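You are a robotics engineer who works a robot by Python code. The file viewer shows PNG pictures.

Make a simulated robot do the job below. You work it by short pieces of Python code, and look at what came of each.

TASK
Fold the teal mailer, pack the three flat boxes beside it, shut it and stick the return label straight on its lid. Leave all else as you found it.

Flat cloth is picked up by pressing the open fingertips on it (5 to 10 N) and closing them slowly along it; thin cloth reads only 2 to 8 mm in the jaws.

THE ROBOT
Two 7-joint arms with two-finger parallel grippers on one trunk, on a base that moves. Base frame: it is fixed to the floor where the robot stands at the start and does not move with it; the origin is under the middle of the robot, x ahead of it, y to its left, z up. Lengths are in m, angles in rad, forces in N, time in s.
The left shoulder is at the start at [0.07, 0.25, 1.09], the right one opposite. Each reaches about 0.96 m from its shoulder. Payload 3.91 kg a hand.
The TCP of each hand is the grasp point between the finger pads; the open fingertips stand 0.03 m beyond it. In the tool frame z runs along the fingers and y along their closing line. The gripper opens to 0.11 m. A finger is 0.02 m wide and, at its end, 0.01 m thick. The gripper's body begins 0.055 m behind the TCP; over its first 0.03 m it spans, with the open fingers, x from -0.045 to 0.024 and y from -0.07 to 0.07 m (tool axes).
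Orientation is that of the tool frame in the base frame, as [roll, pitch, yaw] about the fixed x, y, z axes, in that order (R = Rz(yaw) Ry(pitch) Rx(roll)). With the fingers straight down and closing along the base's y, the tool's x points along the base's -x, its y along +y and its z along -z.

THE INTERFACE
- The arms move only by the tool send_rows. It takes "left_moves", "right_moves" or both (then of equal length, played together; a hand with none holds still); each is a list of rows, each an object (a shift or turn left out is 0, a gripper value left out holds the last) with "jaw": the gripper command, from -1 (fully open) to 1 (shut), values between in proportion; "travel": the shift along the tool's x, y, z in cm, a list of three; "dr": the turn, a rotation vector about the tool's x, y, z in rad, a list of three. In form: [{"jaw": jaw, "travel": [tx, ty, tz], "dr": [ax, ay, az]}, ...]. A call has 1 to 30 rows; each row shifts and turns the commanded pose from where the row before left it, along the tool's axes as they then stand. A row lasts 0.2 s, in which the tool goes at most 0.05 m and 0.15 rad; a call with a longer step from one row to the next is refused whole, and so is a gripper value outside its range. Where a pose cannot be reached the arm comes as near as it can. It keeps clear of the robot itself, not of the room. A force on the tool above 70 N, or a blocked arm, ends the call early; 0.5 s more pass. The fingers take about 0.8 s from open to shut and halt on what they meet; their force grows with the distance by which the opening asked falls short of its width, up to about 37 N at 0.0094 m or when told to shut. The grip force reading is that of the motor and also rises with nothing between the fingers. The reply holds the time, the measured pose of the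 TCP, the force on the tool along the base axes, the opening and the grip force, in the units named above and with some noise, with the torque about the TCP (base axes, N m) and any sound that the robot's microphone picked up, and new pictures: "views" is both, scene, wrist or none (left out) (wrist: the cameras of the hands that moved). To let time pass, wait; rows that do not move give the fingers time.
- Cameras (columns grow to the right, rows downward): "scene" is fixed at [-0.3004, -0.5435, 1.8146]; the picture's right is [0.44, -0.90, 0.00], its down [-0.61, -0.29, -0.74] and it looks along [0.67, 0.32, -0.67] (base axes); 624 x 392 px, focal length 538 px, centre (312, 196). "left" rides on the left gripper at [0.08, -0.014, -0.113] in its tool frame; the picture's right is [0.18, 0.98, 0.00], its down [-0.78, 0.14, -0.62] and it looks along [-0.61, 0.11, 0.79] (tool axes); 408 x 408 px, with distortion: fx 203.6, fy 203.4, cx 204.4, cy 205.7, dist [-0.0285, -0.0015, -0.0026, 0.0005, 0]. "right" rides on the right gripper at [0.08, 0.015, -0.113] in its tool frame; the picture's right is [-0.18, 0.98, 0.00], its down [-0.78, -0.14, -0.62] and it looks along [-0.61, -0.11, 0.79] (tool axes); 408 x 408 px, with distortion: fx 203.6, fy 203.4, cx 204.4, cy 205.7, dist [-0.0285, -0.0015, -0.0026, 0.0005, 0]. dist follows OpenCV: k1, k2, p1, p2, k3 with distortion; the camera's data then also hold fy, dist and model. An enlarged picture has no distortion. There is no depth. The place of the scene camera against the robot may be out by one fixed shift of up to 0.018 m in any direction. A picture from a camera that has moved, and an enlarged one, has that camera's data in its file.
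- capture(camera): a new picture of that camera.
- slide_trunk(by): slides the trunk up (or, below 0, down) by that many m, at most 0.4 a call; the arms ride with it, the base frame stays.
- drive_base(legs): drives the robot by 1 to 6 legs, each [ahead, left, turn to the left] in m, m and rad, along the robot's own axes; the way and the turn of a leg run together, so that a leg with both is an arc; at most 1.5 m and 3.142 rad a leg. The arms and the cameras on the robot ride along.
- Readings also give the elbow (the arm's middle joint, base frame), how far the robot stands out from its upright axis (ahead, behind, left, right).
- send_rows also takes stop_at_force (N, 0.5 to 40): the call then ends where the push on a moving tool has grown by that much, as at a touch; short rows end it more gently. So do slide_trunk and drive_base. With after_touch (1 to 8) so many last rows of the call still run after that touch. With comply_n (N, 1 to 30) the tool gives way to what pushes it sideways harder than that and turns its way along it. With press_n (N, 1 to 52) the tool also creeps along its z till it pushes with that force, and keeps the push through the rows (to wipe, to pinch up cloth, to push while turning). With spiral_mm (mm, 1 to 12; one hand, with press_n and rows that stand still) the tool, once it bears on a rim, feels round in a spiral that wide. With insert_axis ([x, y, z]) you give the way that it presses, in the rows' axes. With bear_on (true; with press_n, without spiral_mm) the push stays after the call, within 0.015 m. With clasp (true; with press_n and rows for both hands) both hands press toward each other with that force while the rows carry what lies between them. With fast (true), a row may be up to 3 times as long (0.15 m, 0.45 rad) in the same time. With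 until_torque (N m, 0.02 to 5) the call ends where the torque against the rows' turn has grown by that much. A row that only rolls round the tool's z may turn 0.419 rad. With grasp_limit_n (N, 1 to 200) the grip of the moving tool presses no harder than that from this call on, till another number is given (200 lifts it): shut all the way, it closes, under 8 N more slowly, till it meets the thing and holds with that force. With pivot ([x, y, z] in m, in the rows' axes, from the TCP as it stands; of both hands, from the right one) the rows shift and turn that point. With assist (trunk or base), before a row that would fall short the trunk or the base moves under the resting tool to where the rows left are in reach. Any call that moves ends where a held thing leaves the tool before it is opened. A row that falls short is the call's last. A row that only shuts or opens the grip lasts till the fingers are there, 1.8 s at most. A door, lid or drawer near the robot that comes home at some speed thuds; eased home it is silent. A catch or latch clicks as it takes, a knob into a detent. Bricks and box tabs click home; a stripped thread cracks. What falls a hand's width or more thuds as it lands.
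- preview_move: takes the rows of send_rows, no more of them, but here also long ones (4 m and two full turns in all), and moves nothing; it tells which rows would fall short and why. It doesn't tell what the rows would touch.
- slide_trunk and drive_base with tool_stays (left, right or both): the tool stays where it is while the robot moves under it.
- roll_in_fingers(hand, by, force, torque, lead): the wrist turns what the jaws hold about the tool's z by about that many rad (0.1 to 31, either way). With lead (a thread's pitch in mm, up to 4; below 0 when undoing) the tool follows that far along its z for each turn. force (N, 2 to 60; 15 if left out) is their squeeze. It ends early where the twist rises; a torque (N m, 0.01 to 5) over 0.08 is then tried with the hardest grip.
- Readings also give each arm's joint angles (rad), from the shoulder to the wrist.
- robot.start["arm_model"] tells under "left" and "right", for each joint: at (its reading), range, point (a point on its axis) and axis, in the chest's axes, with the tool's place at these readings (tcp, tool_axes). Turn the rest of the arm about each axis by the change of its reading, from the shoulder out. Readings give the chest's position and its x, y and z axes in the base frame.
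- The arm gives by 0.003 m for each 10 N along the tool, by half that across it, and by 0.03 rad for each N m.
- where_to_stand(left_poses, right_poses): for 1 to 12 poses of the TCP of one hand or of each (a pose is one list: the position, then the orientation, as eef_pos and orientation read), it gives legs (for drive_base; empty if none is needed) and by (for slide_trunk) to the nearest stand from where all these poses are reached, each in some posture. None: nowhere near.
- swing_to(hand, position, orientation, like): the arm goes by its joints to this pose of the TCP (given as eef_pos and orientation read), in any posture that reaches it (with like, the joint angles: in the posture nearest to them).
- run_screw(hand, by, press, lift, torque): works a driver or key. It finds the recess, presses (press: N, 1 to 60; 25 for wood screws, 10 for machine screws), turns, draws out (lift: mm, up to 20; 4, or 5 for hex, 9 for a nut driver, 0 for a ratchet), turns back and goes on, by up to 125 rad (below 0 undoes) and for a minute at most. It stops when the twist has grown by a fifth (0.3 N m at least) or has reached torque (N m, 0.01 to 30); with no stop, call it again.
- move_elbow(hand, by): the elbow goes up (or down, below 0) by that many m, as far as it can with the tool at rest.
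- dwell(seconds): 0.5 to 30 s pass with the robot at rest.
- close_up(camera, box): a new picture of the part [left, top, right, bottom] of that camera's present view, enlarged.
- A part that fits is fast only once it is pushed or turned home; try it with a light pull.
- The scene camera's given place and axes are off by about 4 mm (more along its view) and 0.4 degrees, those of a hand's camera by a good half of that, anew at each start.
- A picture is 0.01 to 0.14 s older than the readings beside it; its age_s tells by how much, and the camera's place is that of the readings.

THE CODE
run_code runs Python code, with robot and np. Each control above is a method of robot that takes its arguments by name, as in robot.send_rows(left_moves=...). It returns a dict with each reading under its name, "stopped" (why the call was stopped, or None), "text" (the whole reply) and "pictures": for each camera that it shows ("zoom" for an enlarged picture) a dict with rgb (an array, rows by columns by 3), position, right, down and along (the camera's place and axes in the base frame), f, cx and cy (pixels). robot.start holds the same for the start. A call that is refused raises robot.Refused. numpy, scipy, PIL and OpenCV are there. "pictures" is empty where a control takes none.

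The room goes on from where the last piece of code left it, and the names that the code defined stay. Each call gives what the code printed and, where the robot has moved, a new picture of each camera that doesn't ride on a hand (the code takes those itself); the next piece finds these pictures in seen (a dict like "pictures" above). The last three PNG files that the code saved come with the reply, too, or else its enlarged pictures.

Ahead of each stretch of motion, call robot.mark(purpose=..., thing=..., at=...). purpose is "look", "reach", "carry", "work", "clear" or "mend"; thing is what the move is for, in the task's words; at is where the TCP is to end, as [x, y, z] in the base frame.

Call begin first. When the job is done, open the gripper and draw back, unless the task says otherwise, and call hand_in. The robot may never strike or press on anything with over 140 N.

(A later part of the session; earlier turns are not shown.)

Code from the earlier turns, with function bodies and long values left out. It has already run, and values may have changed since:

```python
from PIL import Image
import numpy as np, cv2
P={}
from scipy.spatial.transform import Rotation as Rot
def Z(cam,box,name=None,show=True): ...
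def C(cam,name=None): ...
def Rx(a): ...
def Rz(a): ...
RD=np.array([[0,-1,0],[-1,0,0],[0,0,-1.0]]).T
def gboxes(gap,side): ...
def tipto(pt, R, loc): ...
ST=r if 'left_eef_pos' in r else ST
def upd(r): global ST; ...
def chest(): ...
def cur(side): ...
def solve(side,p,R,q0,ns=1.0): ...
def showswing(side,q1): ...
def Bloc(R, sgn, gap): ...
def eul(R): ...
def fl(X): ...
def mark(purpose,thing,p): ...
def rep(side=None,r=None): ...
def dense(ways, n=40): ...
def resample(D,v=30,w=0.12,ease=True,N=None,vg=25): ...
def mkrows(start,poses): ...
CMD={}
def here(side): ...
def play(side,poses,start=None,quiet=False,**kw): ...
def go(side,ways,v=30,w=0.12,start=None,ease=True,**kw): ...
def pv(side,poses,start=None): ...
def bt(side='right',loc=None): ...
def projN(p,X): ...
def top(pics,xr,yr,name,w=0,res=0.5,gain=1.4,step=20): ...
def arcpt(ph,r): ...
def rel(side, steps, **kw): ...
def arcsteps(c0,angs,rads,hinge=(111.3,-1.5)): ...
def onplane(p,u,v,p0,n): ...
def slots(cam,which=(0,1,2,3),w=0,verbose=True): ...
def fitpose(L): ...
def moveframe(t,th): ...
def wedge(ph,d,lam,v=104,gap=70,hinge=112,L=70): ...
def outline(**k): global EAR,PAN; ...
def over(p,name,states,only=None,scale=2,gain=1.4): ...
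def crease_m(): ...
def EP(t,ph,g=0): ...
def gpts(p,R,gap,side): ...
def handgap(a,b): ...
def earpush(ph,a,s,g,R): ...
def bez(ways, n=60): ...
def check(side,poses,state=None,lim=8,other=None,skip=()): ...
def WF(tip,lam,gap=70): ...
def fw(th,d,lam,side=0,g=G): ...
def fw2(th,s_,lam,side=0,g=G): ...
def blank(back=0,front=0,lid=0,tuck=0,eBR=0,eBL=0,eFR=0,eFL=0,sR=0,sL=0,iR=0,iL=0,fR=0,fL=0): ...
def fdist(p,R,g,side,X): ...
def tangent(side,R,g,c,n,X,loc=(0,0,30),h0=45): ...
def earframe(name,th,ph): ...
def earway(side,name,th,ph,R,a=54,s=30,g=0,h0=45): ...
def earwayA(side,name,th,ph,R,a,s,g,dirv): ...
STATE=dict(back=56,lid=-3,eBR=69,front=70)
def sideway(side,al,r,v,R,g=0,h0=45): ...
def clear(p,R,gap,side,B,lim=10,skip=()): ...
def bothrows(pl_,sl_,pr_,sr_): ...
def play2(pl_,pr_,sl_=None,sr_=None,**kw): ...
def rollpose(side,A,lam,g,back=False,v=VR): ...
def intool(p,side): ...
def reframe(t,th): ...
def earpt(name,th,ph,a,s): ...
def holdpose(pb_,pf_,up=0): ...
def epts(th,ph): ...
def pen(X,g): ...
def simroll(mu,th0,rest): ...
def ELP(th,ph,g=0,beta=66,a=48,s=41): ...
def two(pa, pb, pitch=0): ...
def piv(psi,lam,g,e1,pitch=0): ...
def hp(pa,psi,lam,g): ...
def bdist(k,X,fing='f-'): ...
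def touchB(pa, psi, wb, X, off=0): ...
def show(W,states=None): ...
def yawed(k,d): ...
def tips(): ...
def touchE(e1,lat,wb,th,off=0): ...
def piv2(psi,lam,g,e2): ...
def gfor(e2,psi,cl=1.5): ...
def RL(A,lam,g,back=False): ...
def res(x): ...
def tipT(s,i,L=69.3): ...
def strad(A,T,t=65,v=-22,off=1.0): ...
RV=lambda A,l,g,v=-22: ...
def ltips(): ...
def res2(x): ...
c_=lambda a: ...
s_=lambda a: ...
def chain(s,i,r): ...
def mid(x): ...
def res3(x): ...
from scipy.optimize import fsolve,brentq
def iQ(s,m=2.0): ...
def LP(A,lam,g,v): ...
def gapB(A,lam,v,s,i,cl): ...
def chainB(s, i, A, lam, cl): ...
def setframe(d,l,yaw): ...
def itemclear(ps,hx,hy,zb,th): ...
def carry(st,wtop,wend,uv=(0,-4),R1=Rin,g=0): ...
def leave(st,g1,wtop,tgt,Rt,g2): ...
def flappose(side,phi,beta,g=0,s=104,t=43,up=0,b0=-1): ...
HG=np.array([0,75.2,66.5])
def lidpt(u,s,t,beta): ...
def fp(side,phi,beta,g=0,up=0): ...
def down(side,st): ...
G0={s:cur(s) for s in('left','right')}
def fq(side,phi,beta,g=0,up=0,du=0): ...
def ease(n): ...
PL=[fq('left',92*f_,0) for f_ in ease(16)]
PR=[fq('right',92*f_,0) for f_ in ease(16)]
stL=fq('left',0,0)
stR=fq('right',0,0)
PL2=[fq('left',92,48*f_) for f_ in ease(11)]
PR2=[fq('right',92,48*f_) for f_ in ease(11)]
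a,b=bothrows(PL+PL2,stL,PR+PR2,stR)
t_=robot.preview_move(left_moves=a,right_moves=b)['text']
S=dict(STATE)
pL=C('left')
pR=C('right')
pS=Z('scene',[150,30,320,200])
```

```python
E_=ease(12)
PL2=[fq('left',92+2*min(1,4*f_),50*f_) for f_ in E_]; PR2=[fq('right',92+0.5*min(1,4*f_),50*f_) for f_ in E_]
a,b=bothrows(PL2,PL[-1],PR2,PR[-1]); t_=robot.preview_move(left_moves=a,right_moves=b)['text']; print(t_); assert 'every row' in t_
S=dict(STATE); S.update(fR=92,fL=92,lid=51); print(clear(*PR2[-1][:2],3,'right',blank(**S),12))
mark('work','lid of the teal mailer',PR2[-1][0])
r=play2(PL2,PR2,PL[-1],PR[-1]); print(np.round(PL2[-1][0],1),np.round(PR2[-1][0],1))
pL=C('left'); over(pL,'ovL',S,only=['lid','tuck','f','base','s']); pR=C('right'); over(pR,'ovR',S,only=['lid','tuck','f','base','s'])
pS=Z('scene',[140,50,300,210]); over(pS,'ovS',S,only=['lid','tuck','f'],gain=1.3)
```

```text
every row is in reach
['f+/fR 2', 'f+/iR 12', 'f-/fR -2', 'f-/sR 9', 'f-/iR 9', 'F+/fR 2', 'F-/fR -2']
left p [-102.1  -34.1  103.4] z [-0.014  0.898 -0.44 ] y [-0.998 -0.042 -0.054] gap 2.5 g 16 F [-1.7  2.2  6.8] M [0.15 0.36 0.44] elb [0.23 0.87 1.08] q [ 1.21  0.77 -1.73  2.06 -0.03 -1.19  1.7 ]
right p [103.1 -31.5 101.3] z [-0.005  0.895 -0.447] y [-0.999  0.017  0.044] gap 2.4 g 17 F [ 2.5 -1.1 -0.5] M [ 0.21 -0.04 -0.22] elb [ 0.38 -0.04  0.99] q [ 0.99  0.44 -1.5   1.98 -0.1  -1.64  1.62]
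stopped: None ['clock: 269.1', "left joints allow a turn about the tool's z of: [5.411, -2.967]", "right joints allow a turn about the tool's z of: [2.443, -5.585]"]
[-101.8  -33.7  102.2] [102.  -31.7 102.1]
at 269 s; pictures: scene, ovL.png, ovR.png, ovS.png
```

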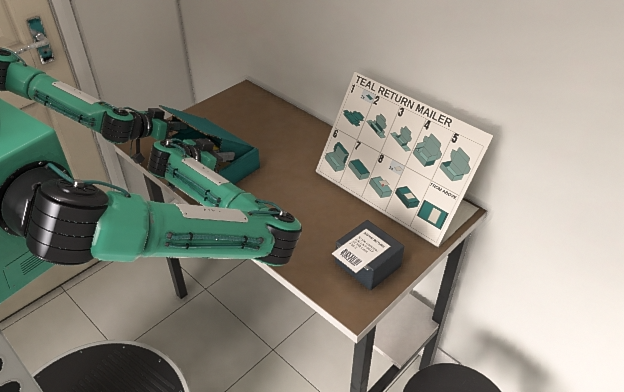

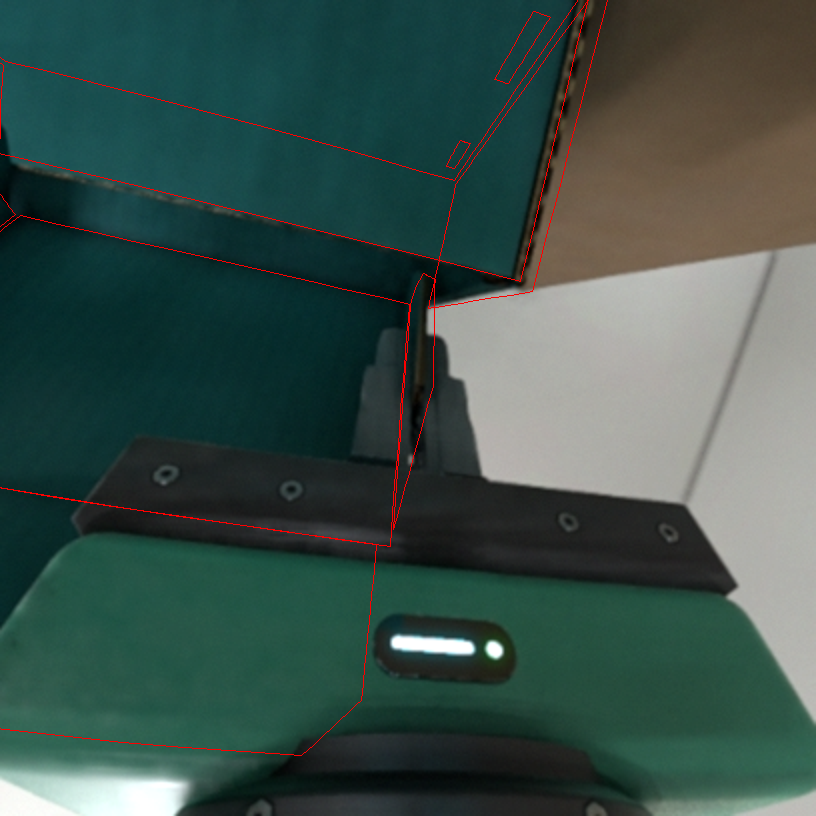

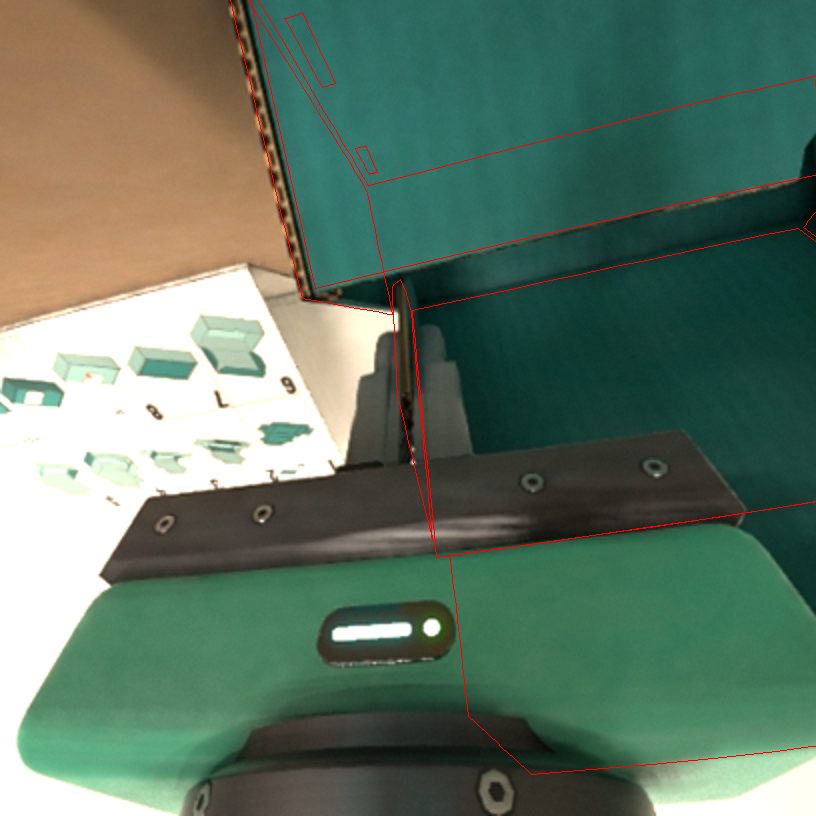

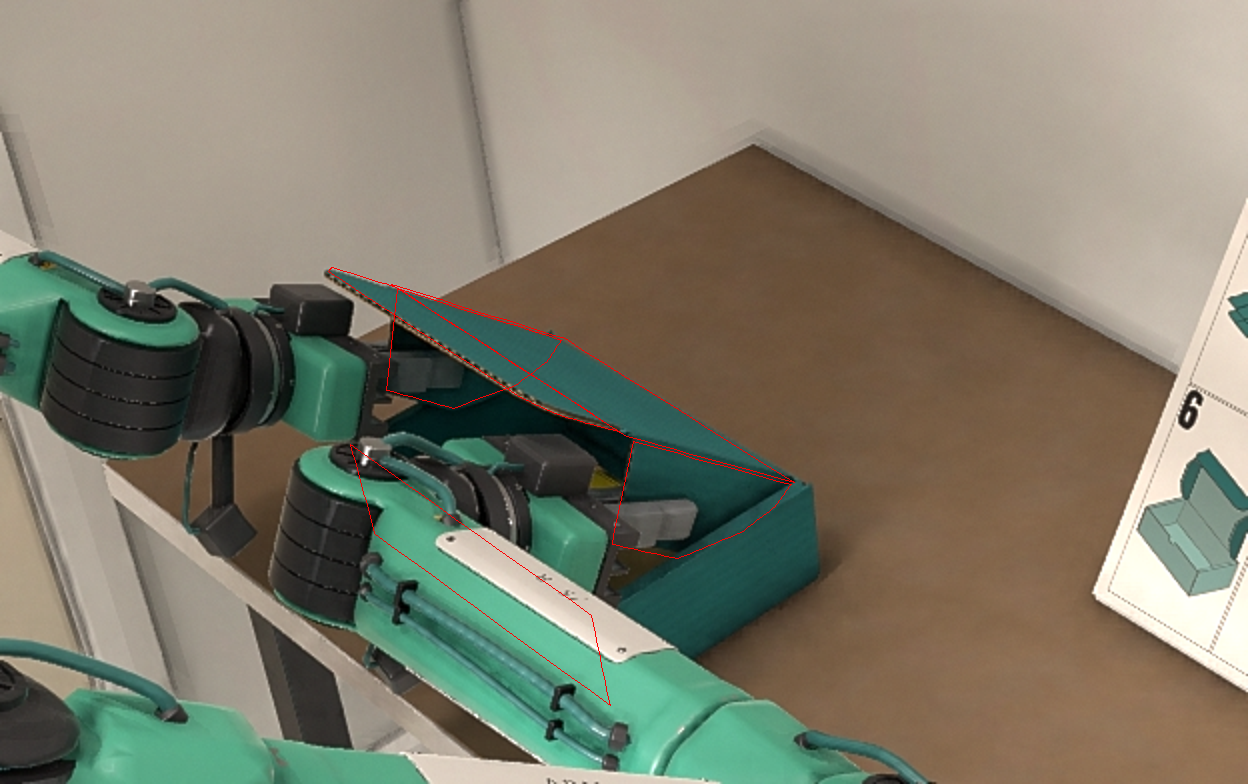

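```python
STATE.update(fR=90,fL=90,lid=51)
def lidgeo(be,ta,l=50,sR=70):
    H=HG[1:]; es=np.array([-s_(be),c_(be)]); et=np.array([-c_(be),-s_(be)]); Cc=H+144*es
    el_=np.array([-s_(be+ta),c_(be+ta)]); n=np.array([c_(be+ta),s_(be+ta)])
    return Cc+l*el_+1.5*n,H+sR*es-1.5*et,Cc,Cc+62*el_,-et
def tuckpose(F,lam,g,u=0.5):
    R=Rx(lam)@Rz(-90)@RD   # left hand: -y finger is the front one
    return (tipto([u,F[0],F[1]],R,[0,-g/2,30]),R,g)
def cradle(be,ta,cl=0,l=50,sR=70,gmax=108,lmin=-32):
    F,Rc,Cc,T,nl=lidgeo(be,ta,l,sR); d=Rc+cl*nl-F; g=np.linalg.norm(d); lam=np.degrees(np.arctan2(d[1],d[0]))
    if g>gmax:
        g=gmax; lam=brentq(lambda a:(F+g*np.array([c_(a),s_(a)])-Rc)@nl-cl,-60,40)
    return tuckpose(F,max(lam,lmin),g),max(lam,lmin)
TK=[(50,0,12),(50,12,10),(50,27,8),(50.5,45,6),(52,62,3),(54,76,0),(57,89,0),(60,99,0),(63,104,0),(66,104,0),(69,104,0)]
q=np.array([1.56,0.52,-1.46,1.15,1.72,-1.57,-1.06]); WT=[]
for be,ta,cl in TK:
    k,lam=cradle(be,ta,cl); WT.append(k); sx=dict(STATE); sx.update(lid=be+1,tuck=ta); q,e,el_=solve('left',k[0],k[1],q)
    print(be,ta,'lam %.1f g %.1f'%(lam,k[2]),np.round(k[0]),'tip',np.round(lidgeo(be,ta)[3],1),clear(*k,'left',blank(**sx),10),np.round(q,2),'%.3f'%e,np.round(el_,2))
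stL=PL2[-1]; p0,R0,_=stL; k0=WT[0]; hv=(k0[0]-k0[1][:,2]*22+[0,0,0],k0[1],k0[2])
a1=(p0+[0,0,1],R0,16); a2=(p0-R0[:,2]*55+[-4,0,0],R0,18)
rv=Rot.from_matrix(R0.T@k0[1]).as_rotvec(); Rf=lambda f:R0@Rot.from_rotvec(rv*f).as_matrix(); print(np.degrees(np.linalg.norm(rv)))
c=[a2,(a2[0]-R0[:,2]*45+[-35,0,10],Rf(0.08),20),(np.array([-165,-150,250.]),Rf(0.45),50),(np.array([-50,-60,305.]),Rf(0.92),105),(hv[0]+[0,12,35],hv[1],108),hv]
TL=[(p0,R0,12),a1]+resample(dense([a1,a2])[:-1]+bez(c),v=30,w=0.13); print(len(TL))
check('left',TL[2:],STATE,lim=16); print(robot.preview_move(left_moves=mkrows(stL,TL))['text'])
q=np.array(ST['left_joint angles'])
for k in TL[1::3]+[TL[-1]]:
    q,e,el_=solve('left',k[0],k[1],q); print(np.round(k[0]),np.round(q,2),'%.3f'%e,np.round(el_,2))
```

```text
50 0 lam -32.0 g 108.0 [  0. -11. 189.] tip [-82.6 198.9] ['f-/tuck -2'] [ 1.69  0.13 -1.94  1.01  2.22 -1.78 -0.87] 0.000 [0.38 0.66 1.23]
50 12 lam -29.1 g 108.0 [  0. -17. 184.] tip [-89.9 188.2] ['f+/lid 8', 'f-/tuck -2'] [ 1.69  0.16 -1.92  1.09  2.17 -1.72 -0.83] 0.000 [0.37 0.67 1.23]
50 27 lam -23.4 g 108.0 [  0. -22. 178.] tip [-95.5 173. ] ['f+/lid 6', 'f-/tuck -2'] [ 1.69  0.21 -1.88  1.2   2.08 -1.63 -0.77] 0.000 [0.37 0.69 1.23]
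50.5 45 lam -16.7 g 108.0 [  0. -25. 168.] tip [-97.6 152.2] ['f+/lid 3', 'f-/tuck -1'] [ 1.68  0.26 -1.85  1.31  1.97 -1.54 -0.7 ] 0.000 [0.36 0.71 1.23]
52 62 lam -11.6 g 108.0 [  0. -26. 155.] tip [-94.9 129.9] ['f+/lid 1', 'f-/tuck -0'] [ 1.66  0.29 -1.83  1.38  1.86 -1.48 -0.65] 0.000 [0.36 0.72 1.22]
54 76 lam -6.4 g 100.7 [  0. -27. 144.] tip [-88.8 111.3] ['f+/lid -0', 'f-/tuck -0'] [ 1.63  0.32 -1.81  1.46  1.75 -1.43 -0.59] 0.000 [0.35 0.73 1.21]
57 89 lam 1.0 g 92.1 [  0. -29. 135.] tip [-80.2  93.5] ['f+/lid 0', 'f-/tuck -0'] [ 1.61  0.36 -1.78  1.56  1.59 -1.37 -0.51] 0.000 [0.35 0.75 1.2 ]
60 99 lam 7.1 g 84.8 [  0. -30. 127.] tip [-71.7  80.6] ['f+/lid -0', 'f-/tuck -0'] [ 1.57  0.39 -1.76  1.63  1.45 -1.33 -0.43] 0.000 [0.34 0.76 1.19]
63 104 lam 11.5 g 80.9 [  0. -32. 121.] tip [-67.1  71.5] ['f+/lid -0', 'f-/tuck -0'] [ 1.55  0.41 -1.75  1.69  1.34 -1.31 -0.37] 0.000 [0.34 0.76 1.18]
66 104 lam 14.5 g 80.9 [  0. -35. 115.] tip [-67.1  64. ] ['f+/lid -0', 'f-/front 4', 'f-/tuck -0'] [ 1.52  0.42 -1.74  1.72  1.26 -1.3  -0.33] 0.000 [0.34 0.77 1.17]
69 104 lam 17.5 g 80.9 [  0. -37. 109.] tip [-66.8  56.6] ['f+/lid -0', 'f-/front -1', 'f-/tuck -0'] [ 1.5   0.44 -1.73  1.76  1.17 -1.3  -0.29] 0.000 [0.33 0.77 1.16]
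125.5018401236885
23
left rows 21 hands 54 {'f+/fL': (3.0, 0), 'f+/sL': (16.0, 0), 'f-/fL': (7.0, 1), 'F+/fL': (3.0, 0), 'F-/fL': (9.0, 0), 'hous/tuck': (15.0, 0)}
every row is in reach
[-102.  -34.  103.] [ 0.98  0.77 -1.45  2.05 -0.03 -1.16  1.51] 0.000 [0.2  0.87 1.03]
[-115.  -94.  137.] [ 0.92  0.89 -1.34  2.26  0.06 -1.21  1.38] 0.000 [0.16 0.9  1.03]
[-129. -112.  180.] [ 1.13  1.04 -1.34  2.3   0.66 -1.04  0.95] 0.000 [0.14 0.93 1.1 ]
[-122. -110.  213.] [ 1.36  1.01 -1.38  2.17  1.25 -1.07  0.46] 0.000 [0.17 0.93 1.15]
[-104.  -95.  238.] [ 1.57  0.87 -1.51  1.95  1.68 -1.23  0.06] 0.000 [0.22 0.9  1.19]
[-75. -70. 254.] [ 1.73  0.65 -1.68  1.66  2.   -1.42 -0.29] 0.000 [0.28 0.84 1.24]
[-35. -31. 252.] [ 1.79  0.34 -1.84  1.28  2.21 -1.66 -0.65] 0.000 [0.34 0.74 1.27]
[  0.   1. 208.] [ 1.71  0.1  -1.95  0.94  2.24 -1.81 -0.9 ] 0.000 [0.38 0.65 1.24]
[  0.   1. 208.] [ 1.71  0.1  -1.95  0.94  2.24 -1.81 -0.9 ] 0.000 [0.38 0.65 1.24]
at 269 s; pictures: scene
```

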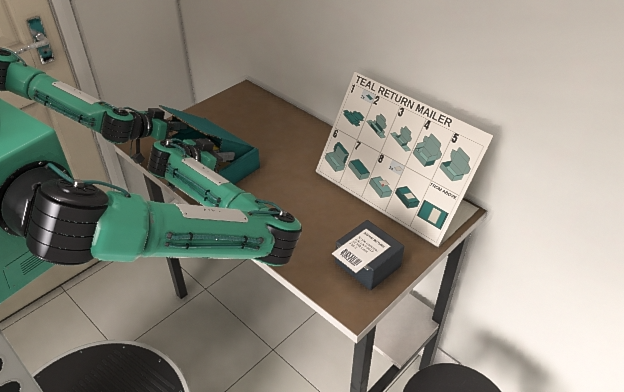

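```python
mark('reach',"tuck flap of the teal mailer's lid",k0[0])
r=play('left',TL,stL); rep('right'); print(np.round(TL[-1][0],1))
pL=C('left'); over(pL,'ovL',STATE,only=['lid','tuck','f','base','s']); pR=C('right'); over(pR,'ovR',STATE,only=['lid','tuck','f','base','s'])
pS=Z('scene',[140,50,300,210]); over(pS,'ovS',STATE,only=['lid','tuck','f'],gain=1.3)
```

```text
left p [  2.6  -0.4 207.1] z [-0.004 -0.532 -0.847] y [ 0.002  0.847 -0.532] gap 107.7 g 0 F [-1.1 -0.2  0. ] M [-0.    0.01  0.01] elb [0.38 0.66 1.23] q [ 1.66  0.13 -1.82  0.98  2.13 -1.86 -0.85]
stopped: None ['clock: 274.9', "left joints allow a turn about the tool's z of: [2.094, -4.014]"]
right p [103.  -30.5 101.7] z [-0.008  0.889 -0.458] y [-0.999  0.013  0.043] gap 2.5 g 17 F [-0.3  0.4  0.8] M [-0.17 -0.1  -0.01] elb [ 0.38 -0.04  0.99] q [ 0.99  0.44 -1.5   1.98 -0.08 -1.63  1.61]
stopped: None ['clock: 274.9', "left joints allow a turn about the tool's z of: [2.094, -4.014]"]
[  0.5   0.9 207.8]
at 275 s; pictures: scene, ovL.png, ovR.png, ovS.png
```

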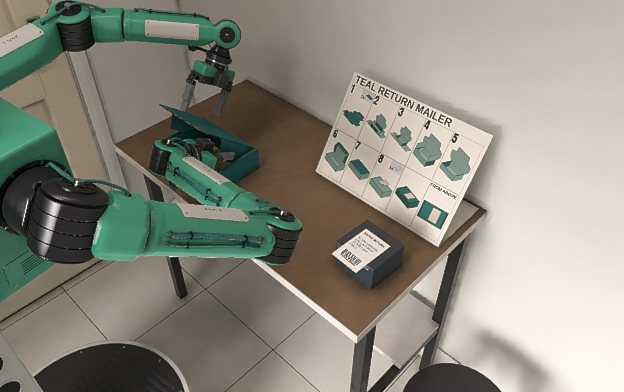

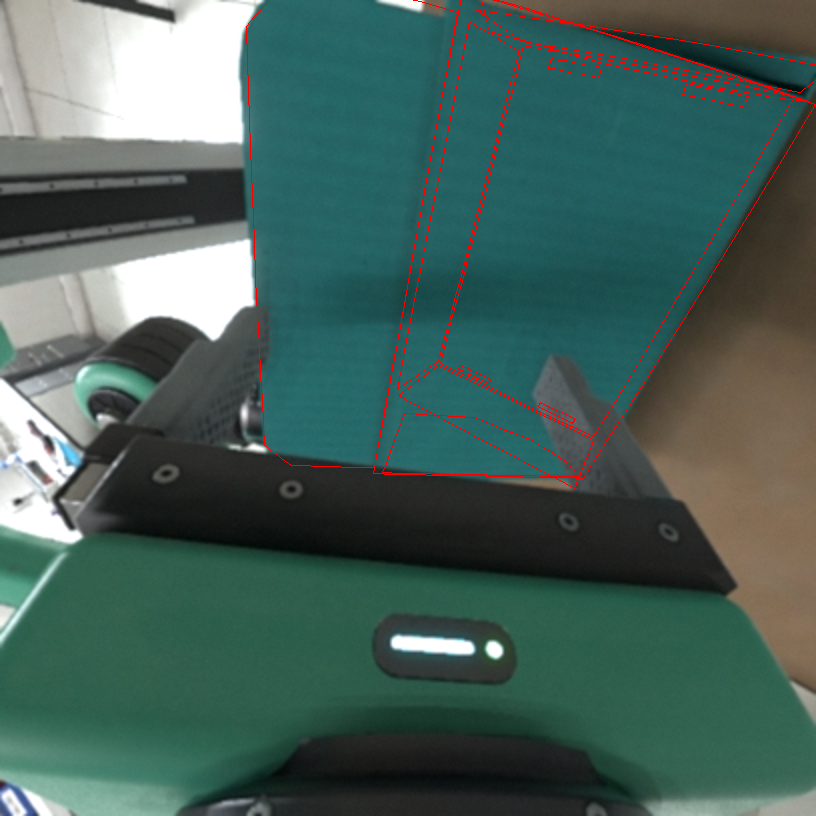

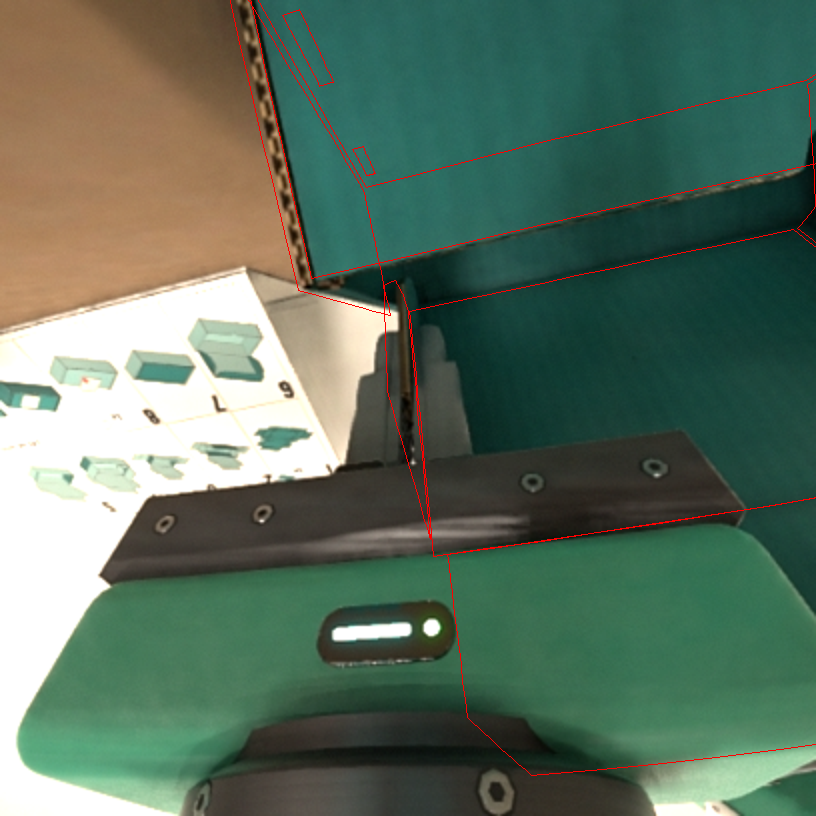

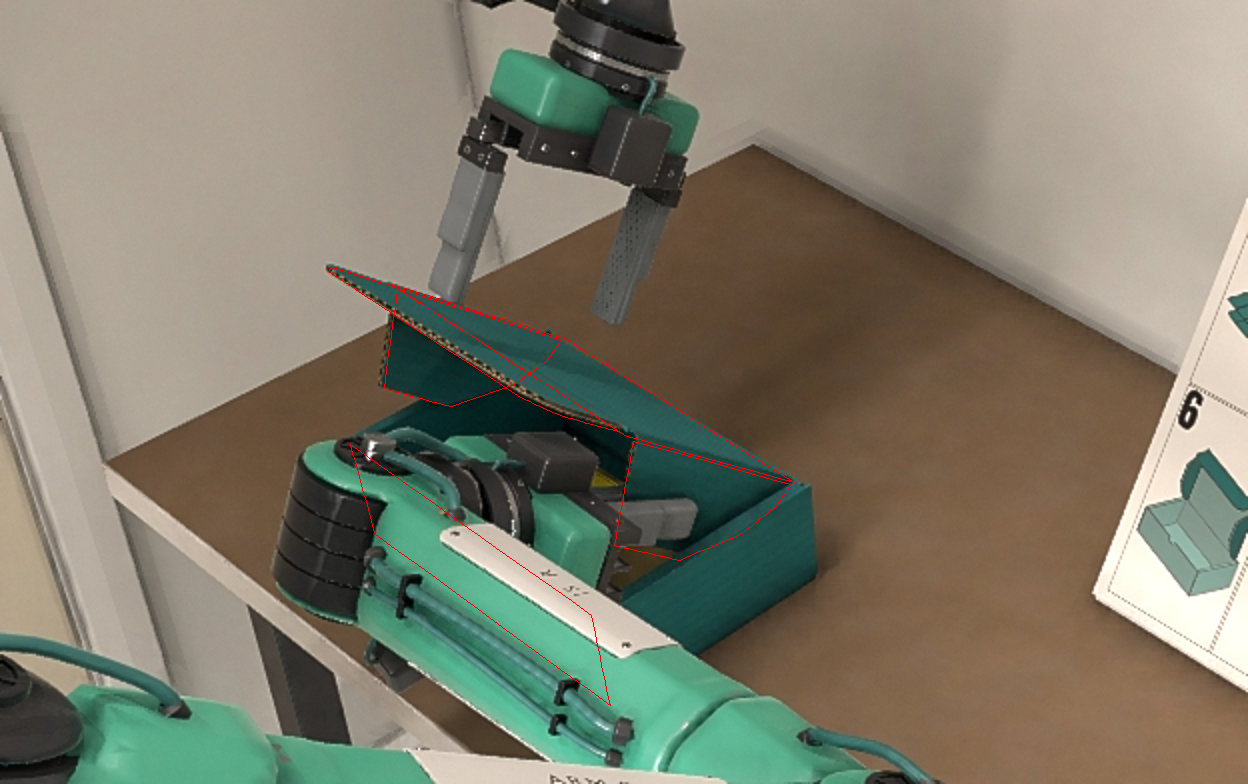

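```python
print(STATE); print(TK)
for w_ in WT: print(np.round(w_[0],1), np.round(w_[1][:,2],2), round(w_[2],1))
print('CMD',{s:(np.round(CMD[s][0],1),np.round(CMD[s][1],2).tolist(),CMD[s][2]) for s in CMD})
rep()
C('scene','s0');C('left','l0');C('right','r0')
```

```text
{'back': 89, 'lid': 51, 'eBR': 90, 'front': 88, 'eBL': 90, 'eFL': 90, 'sL': 90, 'eFR': 90, 'sR': 90, 'iR': 180, 'iL': 180, 'fR': 90, 'fL': 90}
[(50, 0, 12), (50, 12, 10), (50, 27, 8), (50.5, 45, 6), (52, 62, 3), (54, 76, 0), (57, 89, 0), (60, 99, 0), (63, 104, 0), (66, 104, 0), (69, 104, 0)]
[  0.5 -10.8 189.2] [ 0.   -0.53 -0.85] 108
[  0.5 -16.8 183.8] [ 0.   -0.49 -0.87] 108
[  0.5 -22.  177.9] [ 0.   -0.4  -0.92] 108
[  0.5 -25.5 168. ] [ 0.   -0.29 -0.96] 108
[  0.5 -25.6 154.7] [ 0.   -0.2  -0.98] 108
[  0.5 -27.2 144.3] [ 0.   -0.11 -0.99] 100.7
[  0.5 -29.2 135.1] [ 0.    0.02 -1.  ] 92.1
[  0.5 -30.4 127.4] [ 0.    0.12 -0.99] 84.8
[  0.5 -32.1 121. ] [ 0.    0.2  -0.98] 80.9
[  0.5 -34.8 115.3] [ 0.    0.25 -0.97] 80.9
[  0.5 -37.2 109.4] [ 0.    0.3  -0.95] 80.9
CMD {'left': (array([  0.5,   0.9, 207.8]), [[-1.0, -0.0, 0.0], [-0.0, 0.85, -0.53], [0.0, -0.53, -0.85]], np.float64(108.0)), 'right': (array([102. , -31.7, 102.1]), [[-0.05, -1.0, -0.01], [-0.45, 0.01, 0.89], [-0.89, 0.05, -0.45]], 0)}
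left p [  2.6  -0.4 207.1] z [-0.004 -0.532 -0.847] y [ 0.002  0.847 -0.532] gap 107.7 g 0 F [-1.1 -0.2  0. ] M [-0.    0.01  0.01] elb [0.38 0.66 1.23] q [ 1.66  0.13 -1.82  0.98  2.13 -1.86 -0.85]
right p [103.  -30.5 101.7] z [-0.008  0.889 -0.458] y [-0.999  0.013  0.043] gap 2.5 g 17 F [-0.3  0.4  0.8] M [-0.17 -0.1  -0.01] elb [ 0.38 -0.04  0.99] q [ 0.99  0.44 -1.5   1.98 -0.08 -1.63  1.61]
stopped: None ['clock: 274.9', "left joints allow a turn about the tool's z of: [2.094, -4.014]"]
at 275 s; pictures: s0.png, l0.png, r0.png
```

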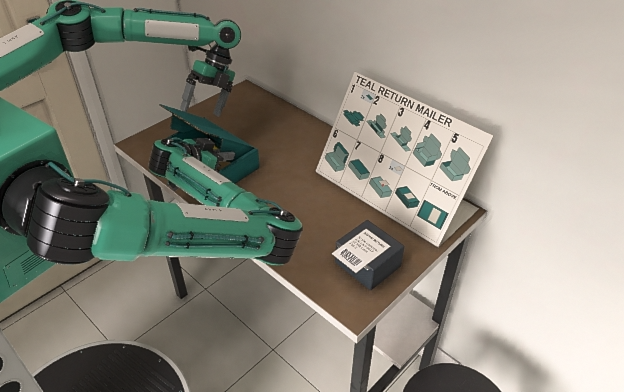

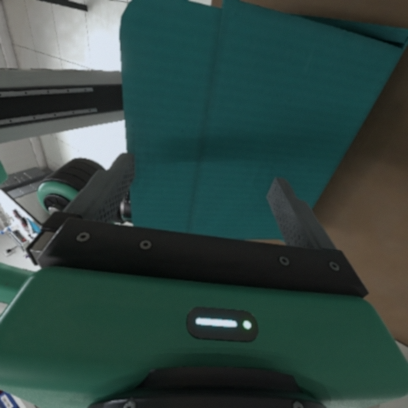

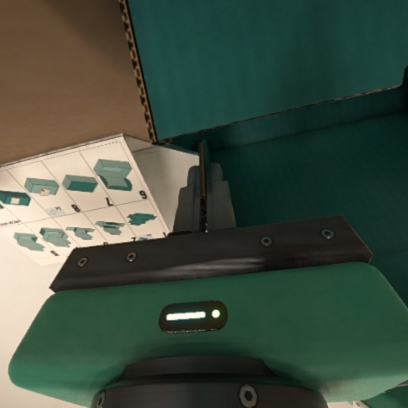

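```python
Z('scene',[310,120,490,250],'zb')
over(P['l0'],'ol',[dict(STATE,lid=50-0)],only=['lid','tuck'])
Z('scene',[130,80,280,200],'zs')
```

```text
at 275 s; pictures: zb.png, ol.png, zs.png
```

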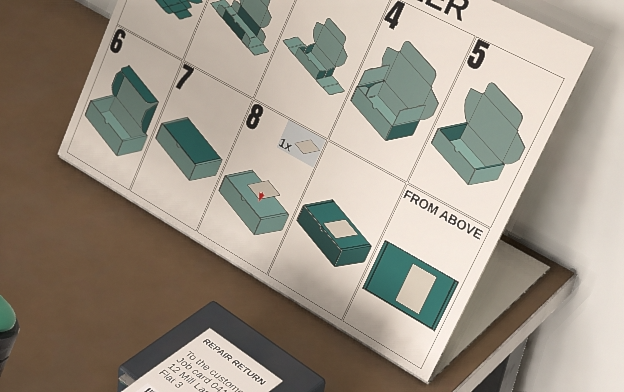

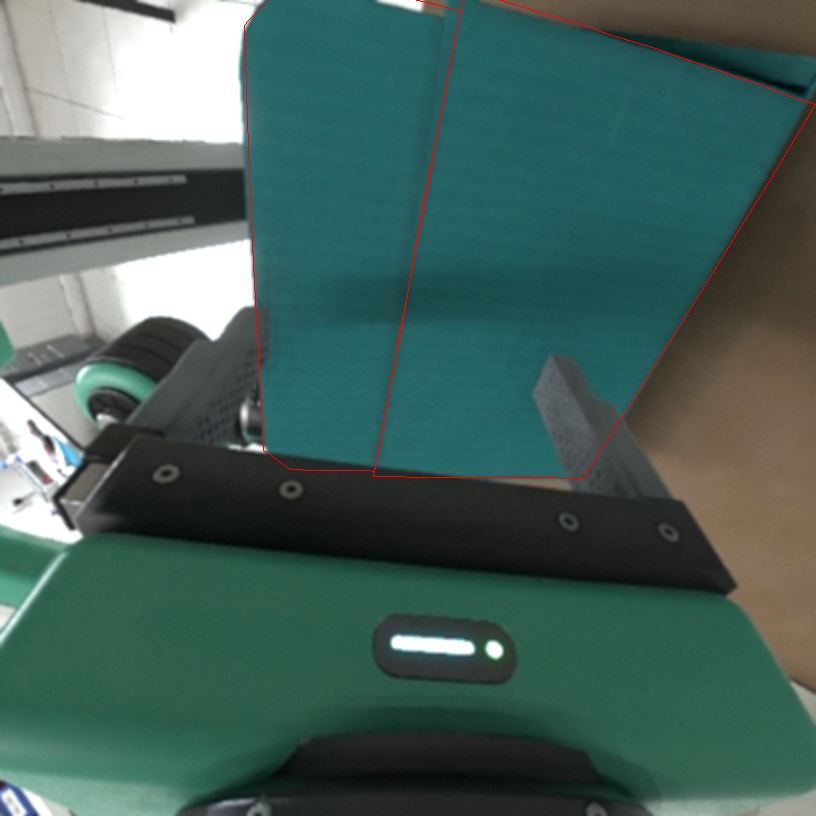

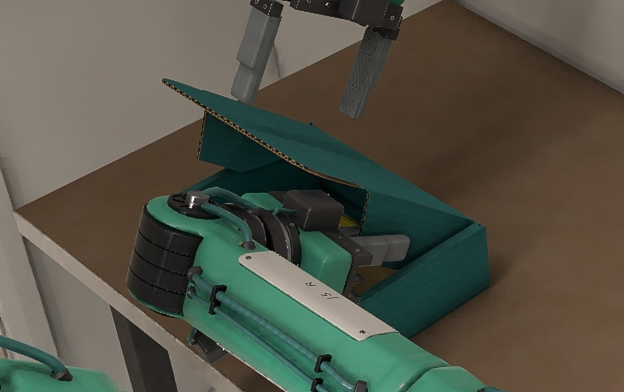

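```python
qR=np.array(ST['right_joint angles']); print(qR)
print([ (j['range']) for j in robot.start['arm_model']['right']['joints']] if 'joints' in robot.start['arm_model']['right'] else robot.start['arm_model']['right'].keys())
RLa=np.array([[1,0,0],[0,0,-1],[0,1,0]],float).T   # x=+u, y=-w, z=+v
RLb=np.array([[-1,0,0],[0,0,1],[0,1,0]],float).T
for nm,RL in(('a',RLa),('b',RLb)):
    q=qR.copy()
    R0=cur('right')[1]; p0=cur('right')[0]
    ways=[(p0,R0,16),(p0-80*R0[:,2],R0,16),(np.array([300,-170,120.]),Rx(-12)@RL,20),(np.array([568,-160,82.]),RL,20),(np.array([568,-82,80.]),RL,20),(np.array([568,-100,130.]),RL,0),(np.array([300,-100,130.]),Rx(-10)@RL,0),(np.array([20,-65,90.]),Rx(-20)@RL,0)]
    print(nm)
    for i,(p,R,g) in enumerate(dense(ways,6)):
        q,e,el_=solve('right',p,R,q)
        if i%6==0: print(np.round(p),np.round(q,2),np.round(e,4),np.round(el_,2))
```

```text
[ 0.99   0.445 -1.497  1.979 -0.08  -1.63   1.609]
dict_keys(['at', 'range', 'point', 'axis', 'slides', 'tcp', 'tool_axes'])
a
[103. -30. 102.] [ 0.73  0.4  -1.21  1.97 -0.24 -1.58  1.35] 0.0 [ 0.32 -0.02  0.92]
[ 104. -102.  138.] [ 0.25  0.1  -0.8   2.17 -0.59 -1.55  0.81] 0.0 [0.17 0.07 0.81]
[ 300. -170.  120.] [-0.19  0.71 -0.62  2.47 -0.78 -1.17 -0.38] 0.0 [ 0.04 -0.18  0.89]
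[ 568. -160.   82.] [ 0.05  1.59 -1.19  2.12 -1.22 -1.27  0.96] 0.0 [ 0.11 -0.31  1.18]
[568. -82.  80.] [ 0.18  1.49 -1.11  2.   -1.14 -1.07  0.91] 0.0 [ 0.12 -0.31  1.15]
[ 568. -100.  130.] [ 0.27  1.63 -1.19  2.13 -1.08 -1.1   0.91] 0.0 [ 0.11 -0.32  1.2 ]
[ 300. -100.  130.] [ 0.07  0.78 -0.7   2.35 -0.65 -1.19 -0.31] 0.0 [ 0.12 -0.18  0.9 ]
[ 20. -65.  90.] [ 0.42  0.08 -1.02  1.84 -0.71 -1.45 -0.48] 0.0 [0.22 0.09 0.83]
b
[103. -30. 102.] [ 0.73  0.4  -1.21  1.97 -0.24 -1.58  1.35] 0.0 [ 0.32 -0.02  0.92]
[ 104. -102.  138.] [ 0.25  0.1  -0.8   2.17 -0.59 -1.55  0.81] 0.0 [0.17 0.07 0.81]
[ 300. -170.  120.] [-0.43  0.29 -0.29  2.47 -0.65 -0.83  2.31] 0.0 [-0.08 -0.04  0.84]
[ 568. -160.   82.] [-0.7   0.42  0.45  2.12  0.44  0.01  1.73] 0.0 [-0.14 -0.12  0.91]
[568. -82.  80.] [-0.46  0.44  0.39  2.    0.69 -0.1   1.44] 0.0 [-0.07 -0.11  0.86]
[ 568. -100.  130.] [-0.47  0.4   0.5   2.13  0.76 -0.25  1.39] 0.0 [-0.08 -0.1   0.86]
[ 300. -100.  130.] [-0.22  0.29 -0.26  2.35 -0.53 -0.85  2.25] 0.0 [-0.   -0.04  0.81]
[ 20. -65.  90.] [ 0.26 -0.04 -0.86  1.84 -0.82 -1.31  2.51] 0.0 [0.16 0.13 0.81]
at 275 s; pictures: none, as the robot has not moved
```

```python
print(np.round(robot.start['arm_model']['right']['range'],2))
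STATE['lid']=51
pR,RR,_=CMD['right']
RW=Rx(-15)@RLa
# right: open, straight back along the fingers, then out to the right with the roll for the label
D=[(pR,RR,16)]+bez([(pR-20*RR[:,2],RR,16),(pR-75*RR[:,2],RR,16),(pR-105*RR[:,2]+[10,0,-12],RR,16),(np.array([200,-150,125.]),RR@Rot.from_rotvec(0.45*Rot.from_matrix(RR.T@RW).as_rotvec()).as_matrix(),18),(np.array([270,-150,105.]),RW,20)])
PRo=resample(D,v=28,w=0.13)
for p,R,g in PRo: print(np.round(p),np.round(R[:,0],2),np.round(R[:,2],2))
check('right',PRo,lim=12,other=WT[0])
pv('right',PRo,CMD['right'])
```

```text
[[-1.15  2.97]
 [-0.4   2.57]
 [-2.57  2.57]
 [ 0.03  2.51]
 [-2.86  2.86]
 [-2.01  2.01]
 [-3.    3.  ]]
[102. -44. 108.] [-0.05 -0.45 -0.89] [-0.01  0.89 -0.45]
[103. -69. 120.] [-0.04 -0.45 -0.89] [-0.01  0.89 -0.45]
[111. -93. 128.] [ 0.   -0.45 -0.89] [-0.    0.89 -0.45]
[ 127. -112.  131.] [ 0.12 -0.43 -0.89] [ 0.01  0.9  -0.44]
[ 142. -122.  130.] [ 0.24 -0.41 -0.88] [ 0.02  0.91 -0.42]
[ 157. -129.  129.] [ 0.36 -0.39 -0.85] [ 0.03  0.91 -0.41]
[ 171. -134.  127.] [ 0.48 -0.36 -0.8 ] [ 0.03  0.92 -0.39]
[ 184. -138.  125.] [ 0.58 -0.33 -0.74] [ 0.04  0.93 -0.38]
[ 197. -142.  122.] [ 0.68 -0.29 -0.67] [ 0.04  0.93 -0.36]
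[ 209. -144.  120.] [ 0.77 -0.25 -0.59] [ 0.04  0.94 -0.34]
[ 221. -146.  117.] [ 0.84 -0.21 -0.5 ] [ 0.04  0.94 -0.33]
[ 233. -148.  115.] [ 0.9  -0.16 -0.4 ] [ 0.03  0.95 -0.31]
[ 244. -149.  112.] [ 0.95 -0.11 -0.29] [ 0.03  0.96 -0.29]
[ 255. -150.  109.] [ 0.98 -0.07 -0.18] [ 0.02  0.96 -0.28]
[ 265. -150.  106.] [ 1.   -0.02 -0.06] [ 0.01  0.96 -0.27]
[ 270. -150.  105.] [1. 0. 0.] [-0.    0.97 -0.26]
right rows 16 hands 41 {'f+/fR': (8.0, 1), 'f-/fR': (3.0, 0), 'F+/fR': (9.0, 0), 'F-/fR': (3.0, 0)}
every row is in reach
at 275 s; pictures: scene
```

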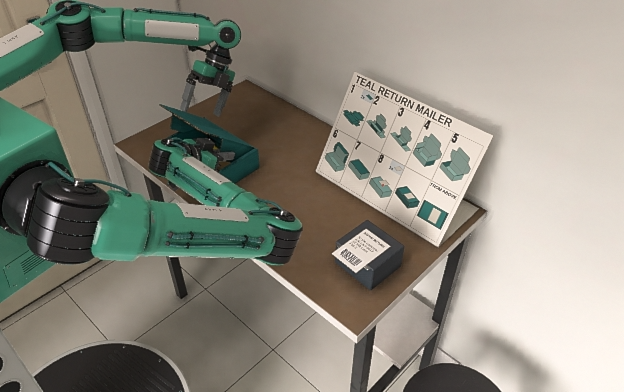

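```python
sl=here('left')
PL=resample(dense([sl,WT[0]]),N=3)
mark('reach','mailer tuck flap',WT[0][0])
PLl=PL+[PL[-1]]
PRr=[(pR,RR,0)]*3+[(pR,RR,16)]
r=play2(PLl,PRr,sl,CMD['right'])
mark('clear','mailer lid flap',PRo[-1][0])
r=play('right',PRo,(pR,RR,16)); rep('left')
C('left','l1');C('right','r1')
over(P['l1'],'ol',[dict(STATE,lid=51)],only=['lid','tuck'])
over(P['r1'],'or',[dict(STATE,lid=51)])
```

```text
left p [  0.2 -10.5 188.6] z [-0.003 -0.532 -0.847] y [ 0.001  0.847 -0.532] gap 107.8 g 1 F [ 0.1 -0.6  2.1] M [-0.1  -0.03 -0.01] elb [0.37 0.67 1.22] q [ 1.64  0.16 -1.82  1.03  2.12 -1.82 -0.83]
right p [103.2 -30.9 101.6] z [-0.013  0.891 -0.455] y [-0.999  0.01   0.049] gap 16.2 g 0 F [-0.6  0.5 -0.2] M [ 0.01 -0.01 -0.01] elb [ 0.37 -0.04  0.99] q [ 0.99  0.45 -1.5   1.98 -0.09 -1.63  1.61]
stopped: None ['clock: 276.0', "left joints allow a turn about the tool's z of: [2.094, -4.014]", "right joints allow a turn about the tool's z of: [2.443, -5.585]"]
right p [ 271.5 -149.4  103.3] z [ 0.004  0.967 -0.253] y [-0.002 -0.253 -0.967] gap 18.8 g 0 F [-0.4  1.   0. ] M [-0.    0.01 -0.03] elb [ 0.34 -0.17  1.08] q [ 1.19  0.81 -2.11  2.41 -0.46 -1.83  0.38]
stopped: None ['clock: 279.7', "right joints allow a turn about the tool's z of: [4.363, -3.84]"]
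left p [ -0.2  -8.3 189.7] z [-0.003 -0.532 -0.847] y [ 0.001  0.847 -0.532] gap 107.7 g 0 F [-0.8  0.4  1.6] M [-0.12  0.    0.05] elb [0.37 0.67 1.22] q [ 1.64  0.16 -1.82  1.03  2.12 -1.82 -0.83]
stopped: None ['clock: 279.7', "right joints allow a turn about the tool's z of: [4.363, -3.84]"]
at 280 s; pictures: scene, r1.png, ol.png, or.png
```

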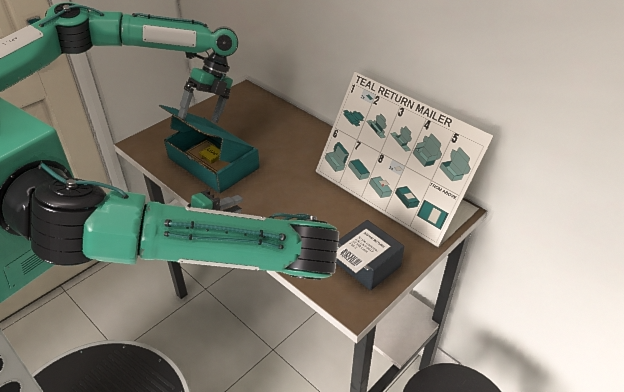

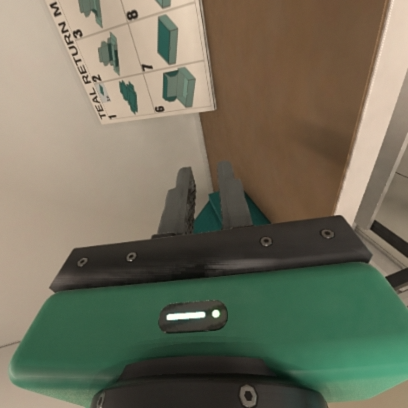

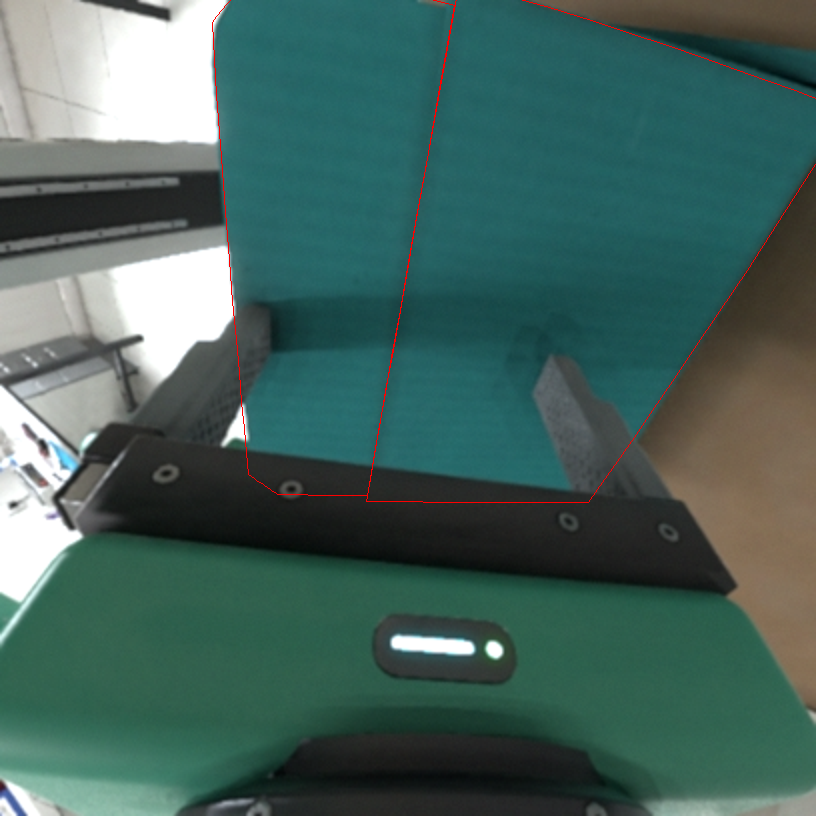

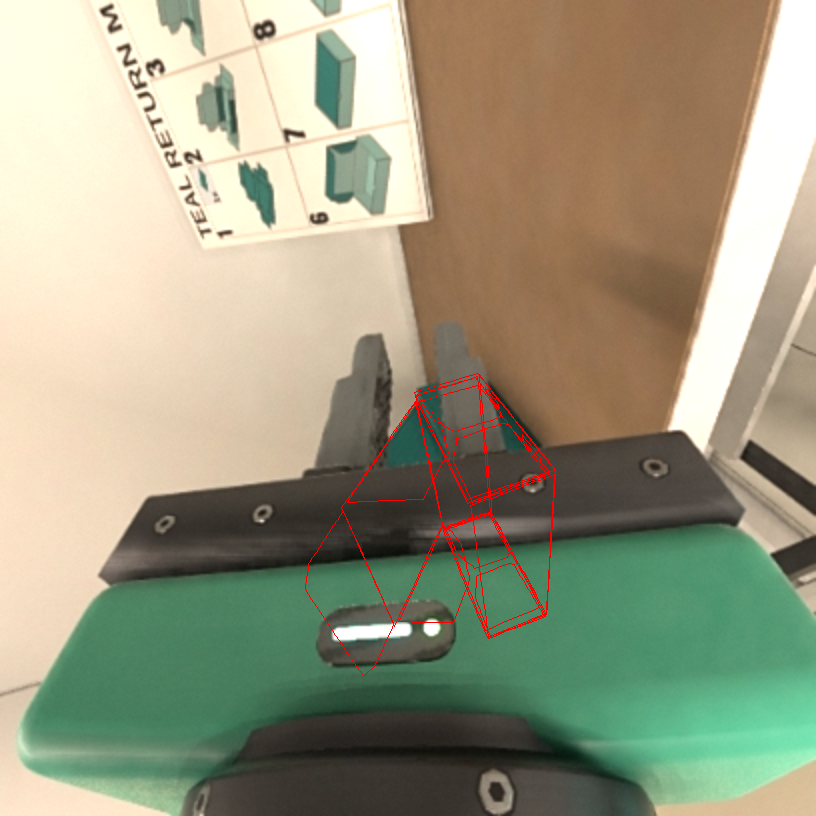

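```python
ZB=[140,85,290,200]
p=Z('scene',ZB,'zs',show=False); over(p,'os',[dict(STATE,lid=51,tuck=3)],scale=2,gain=1.5,only=['lid','tuck','f','sR'])
Image.fromarray(np.clip(p['rgb']*1.6,0,255).astype(np.uint8)).resize((1248,784),Image.BICUBIC).save('zs2.png')
```

```text
at 280 s; pictures: os.png, zs2.png
```

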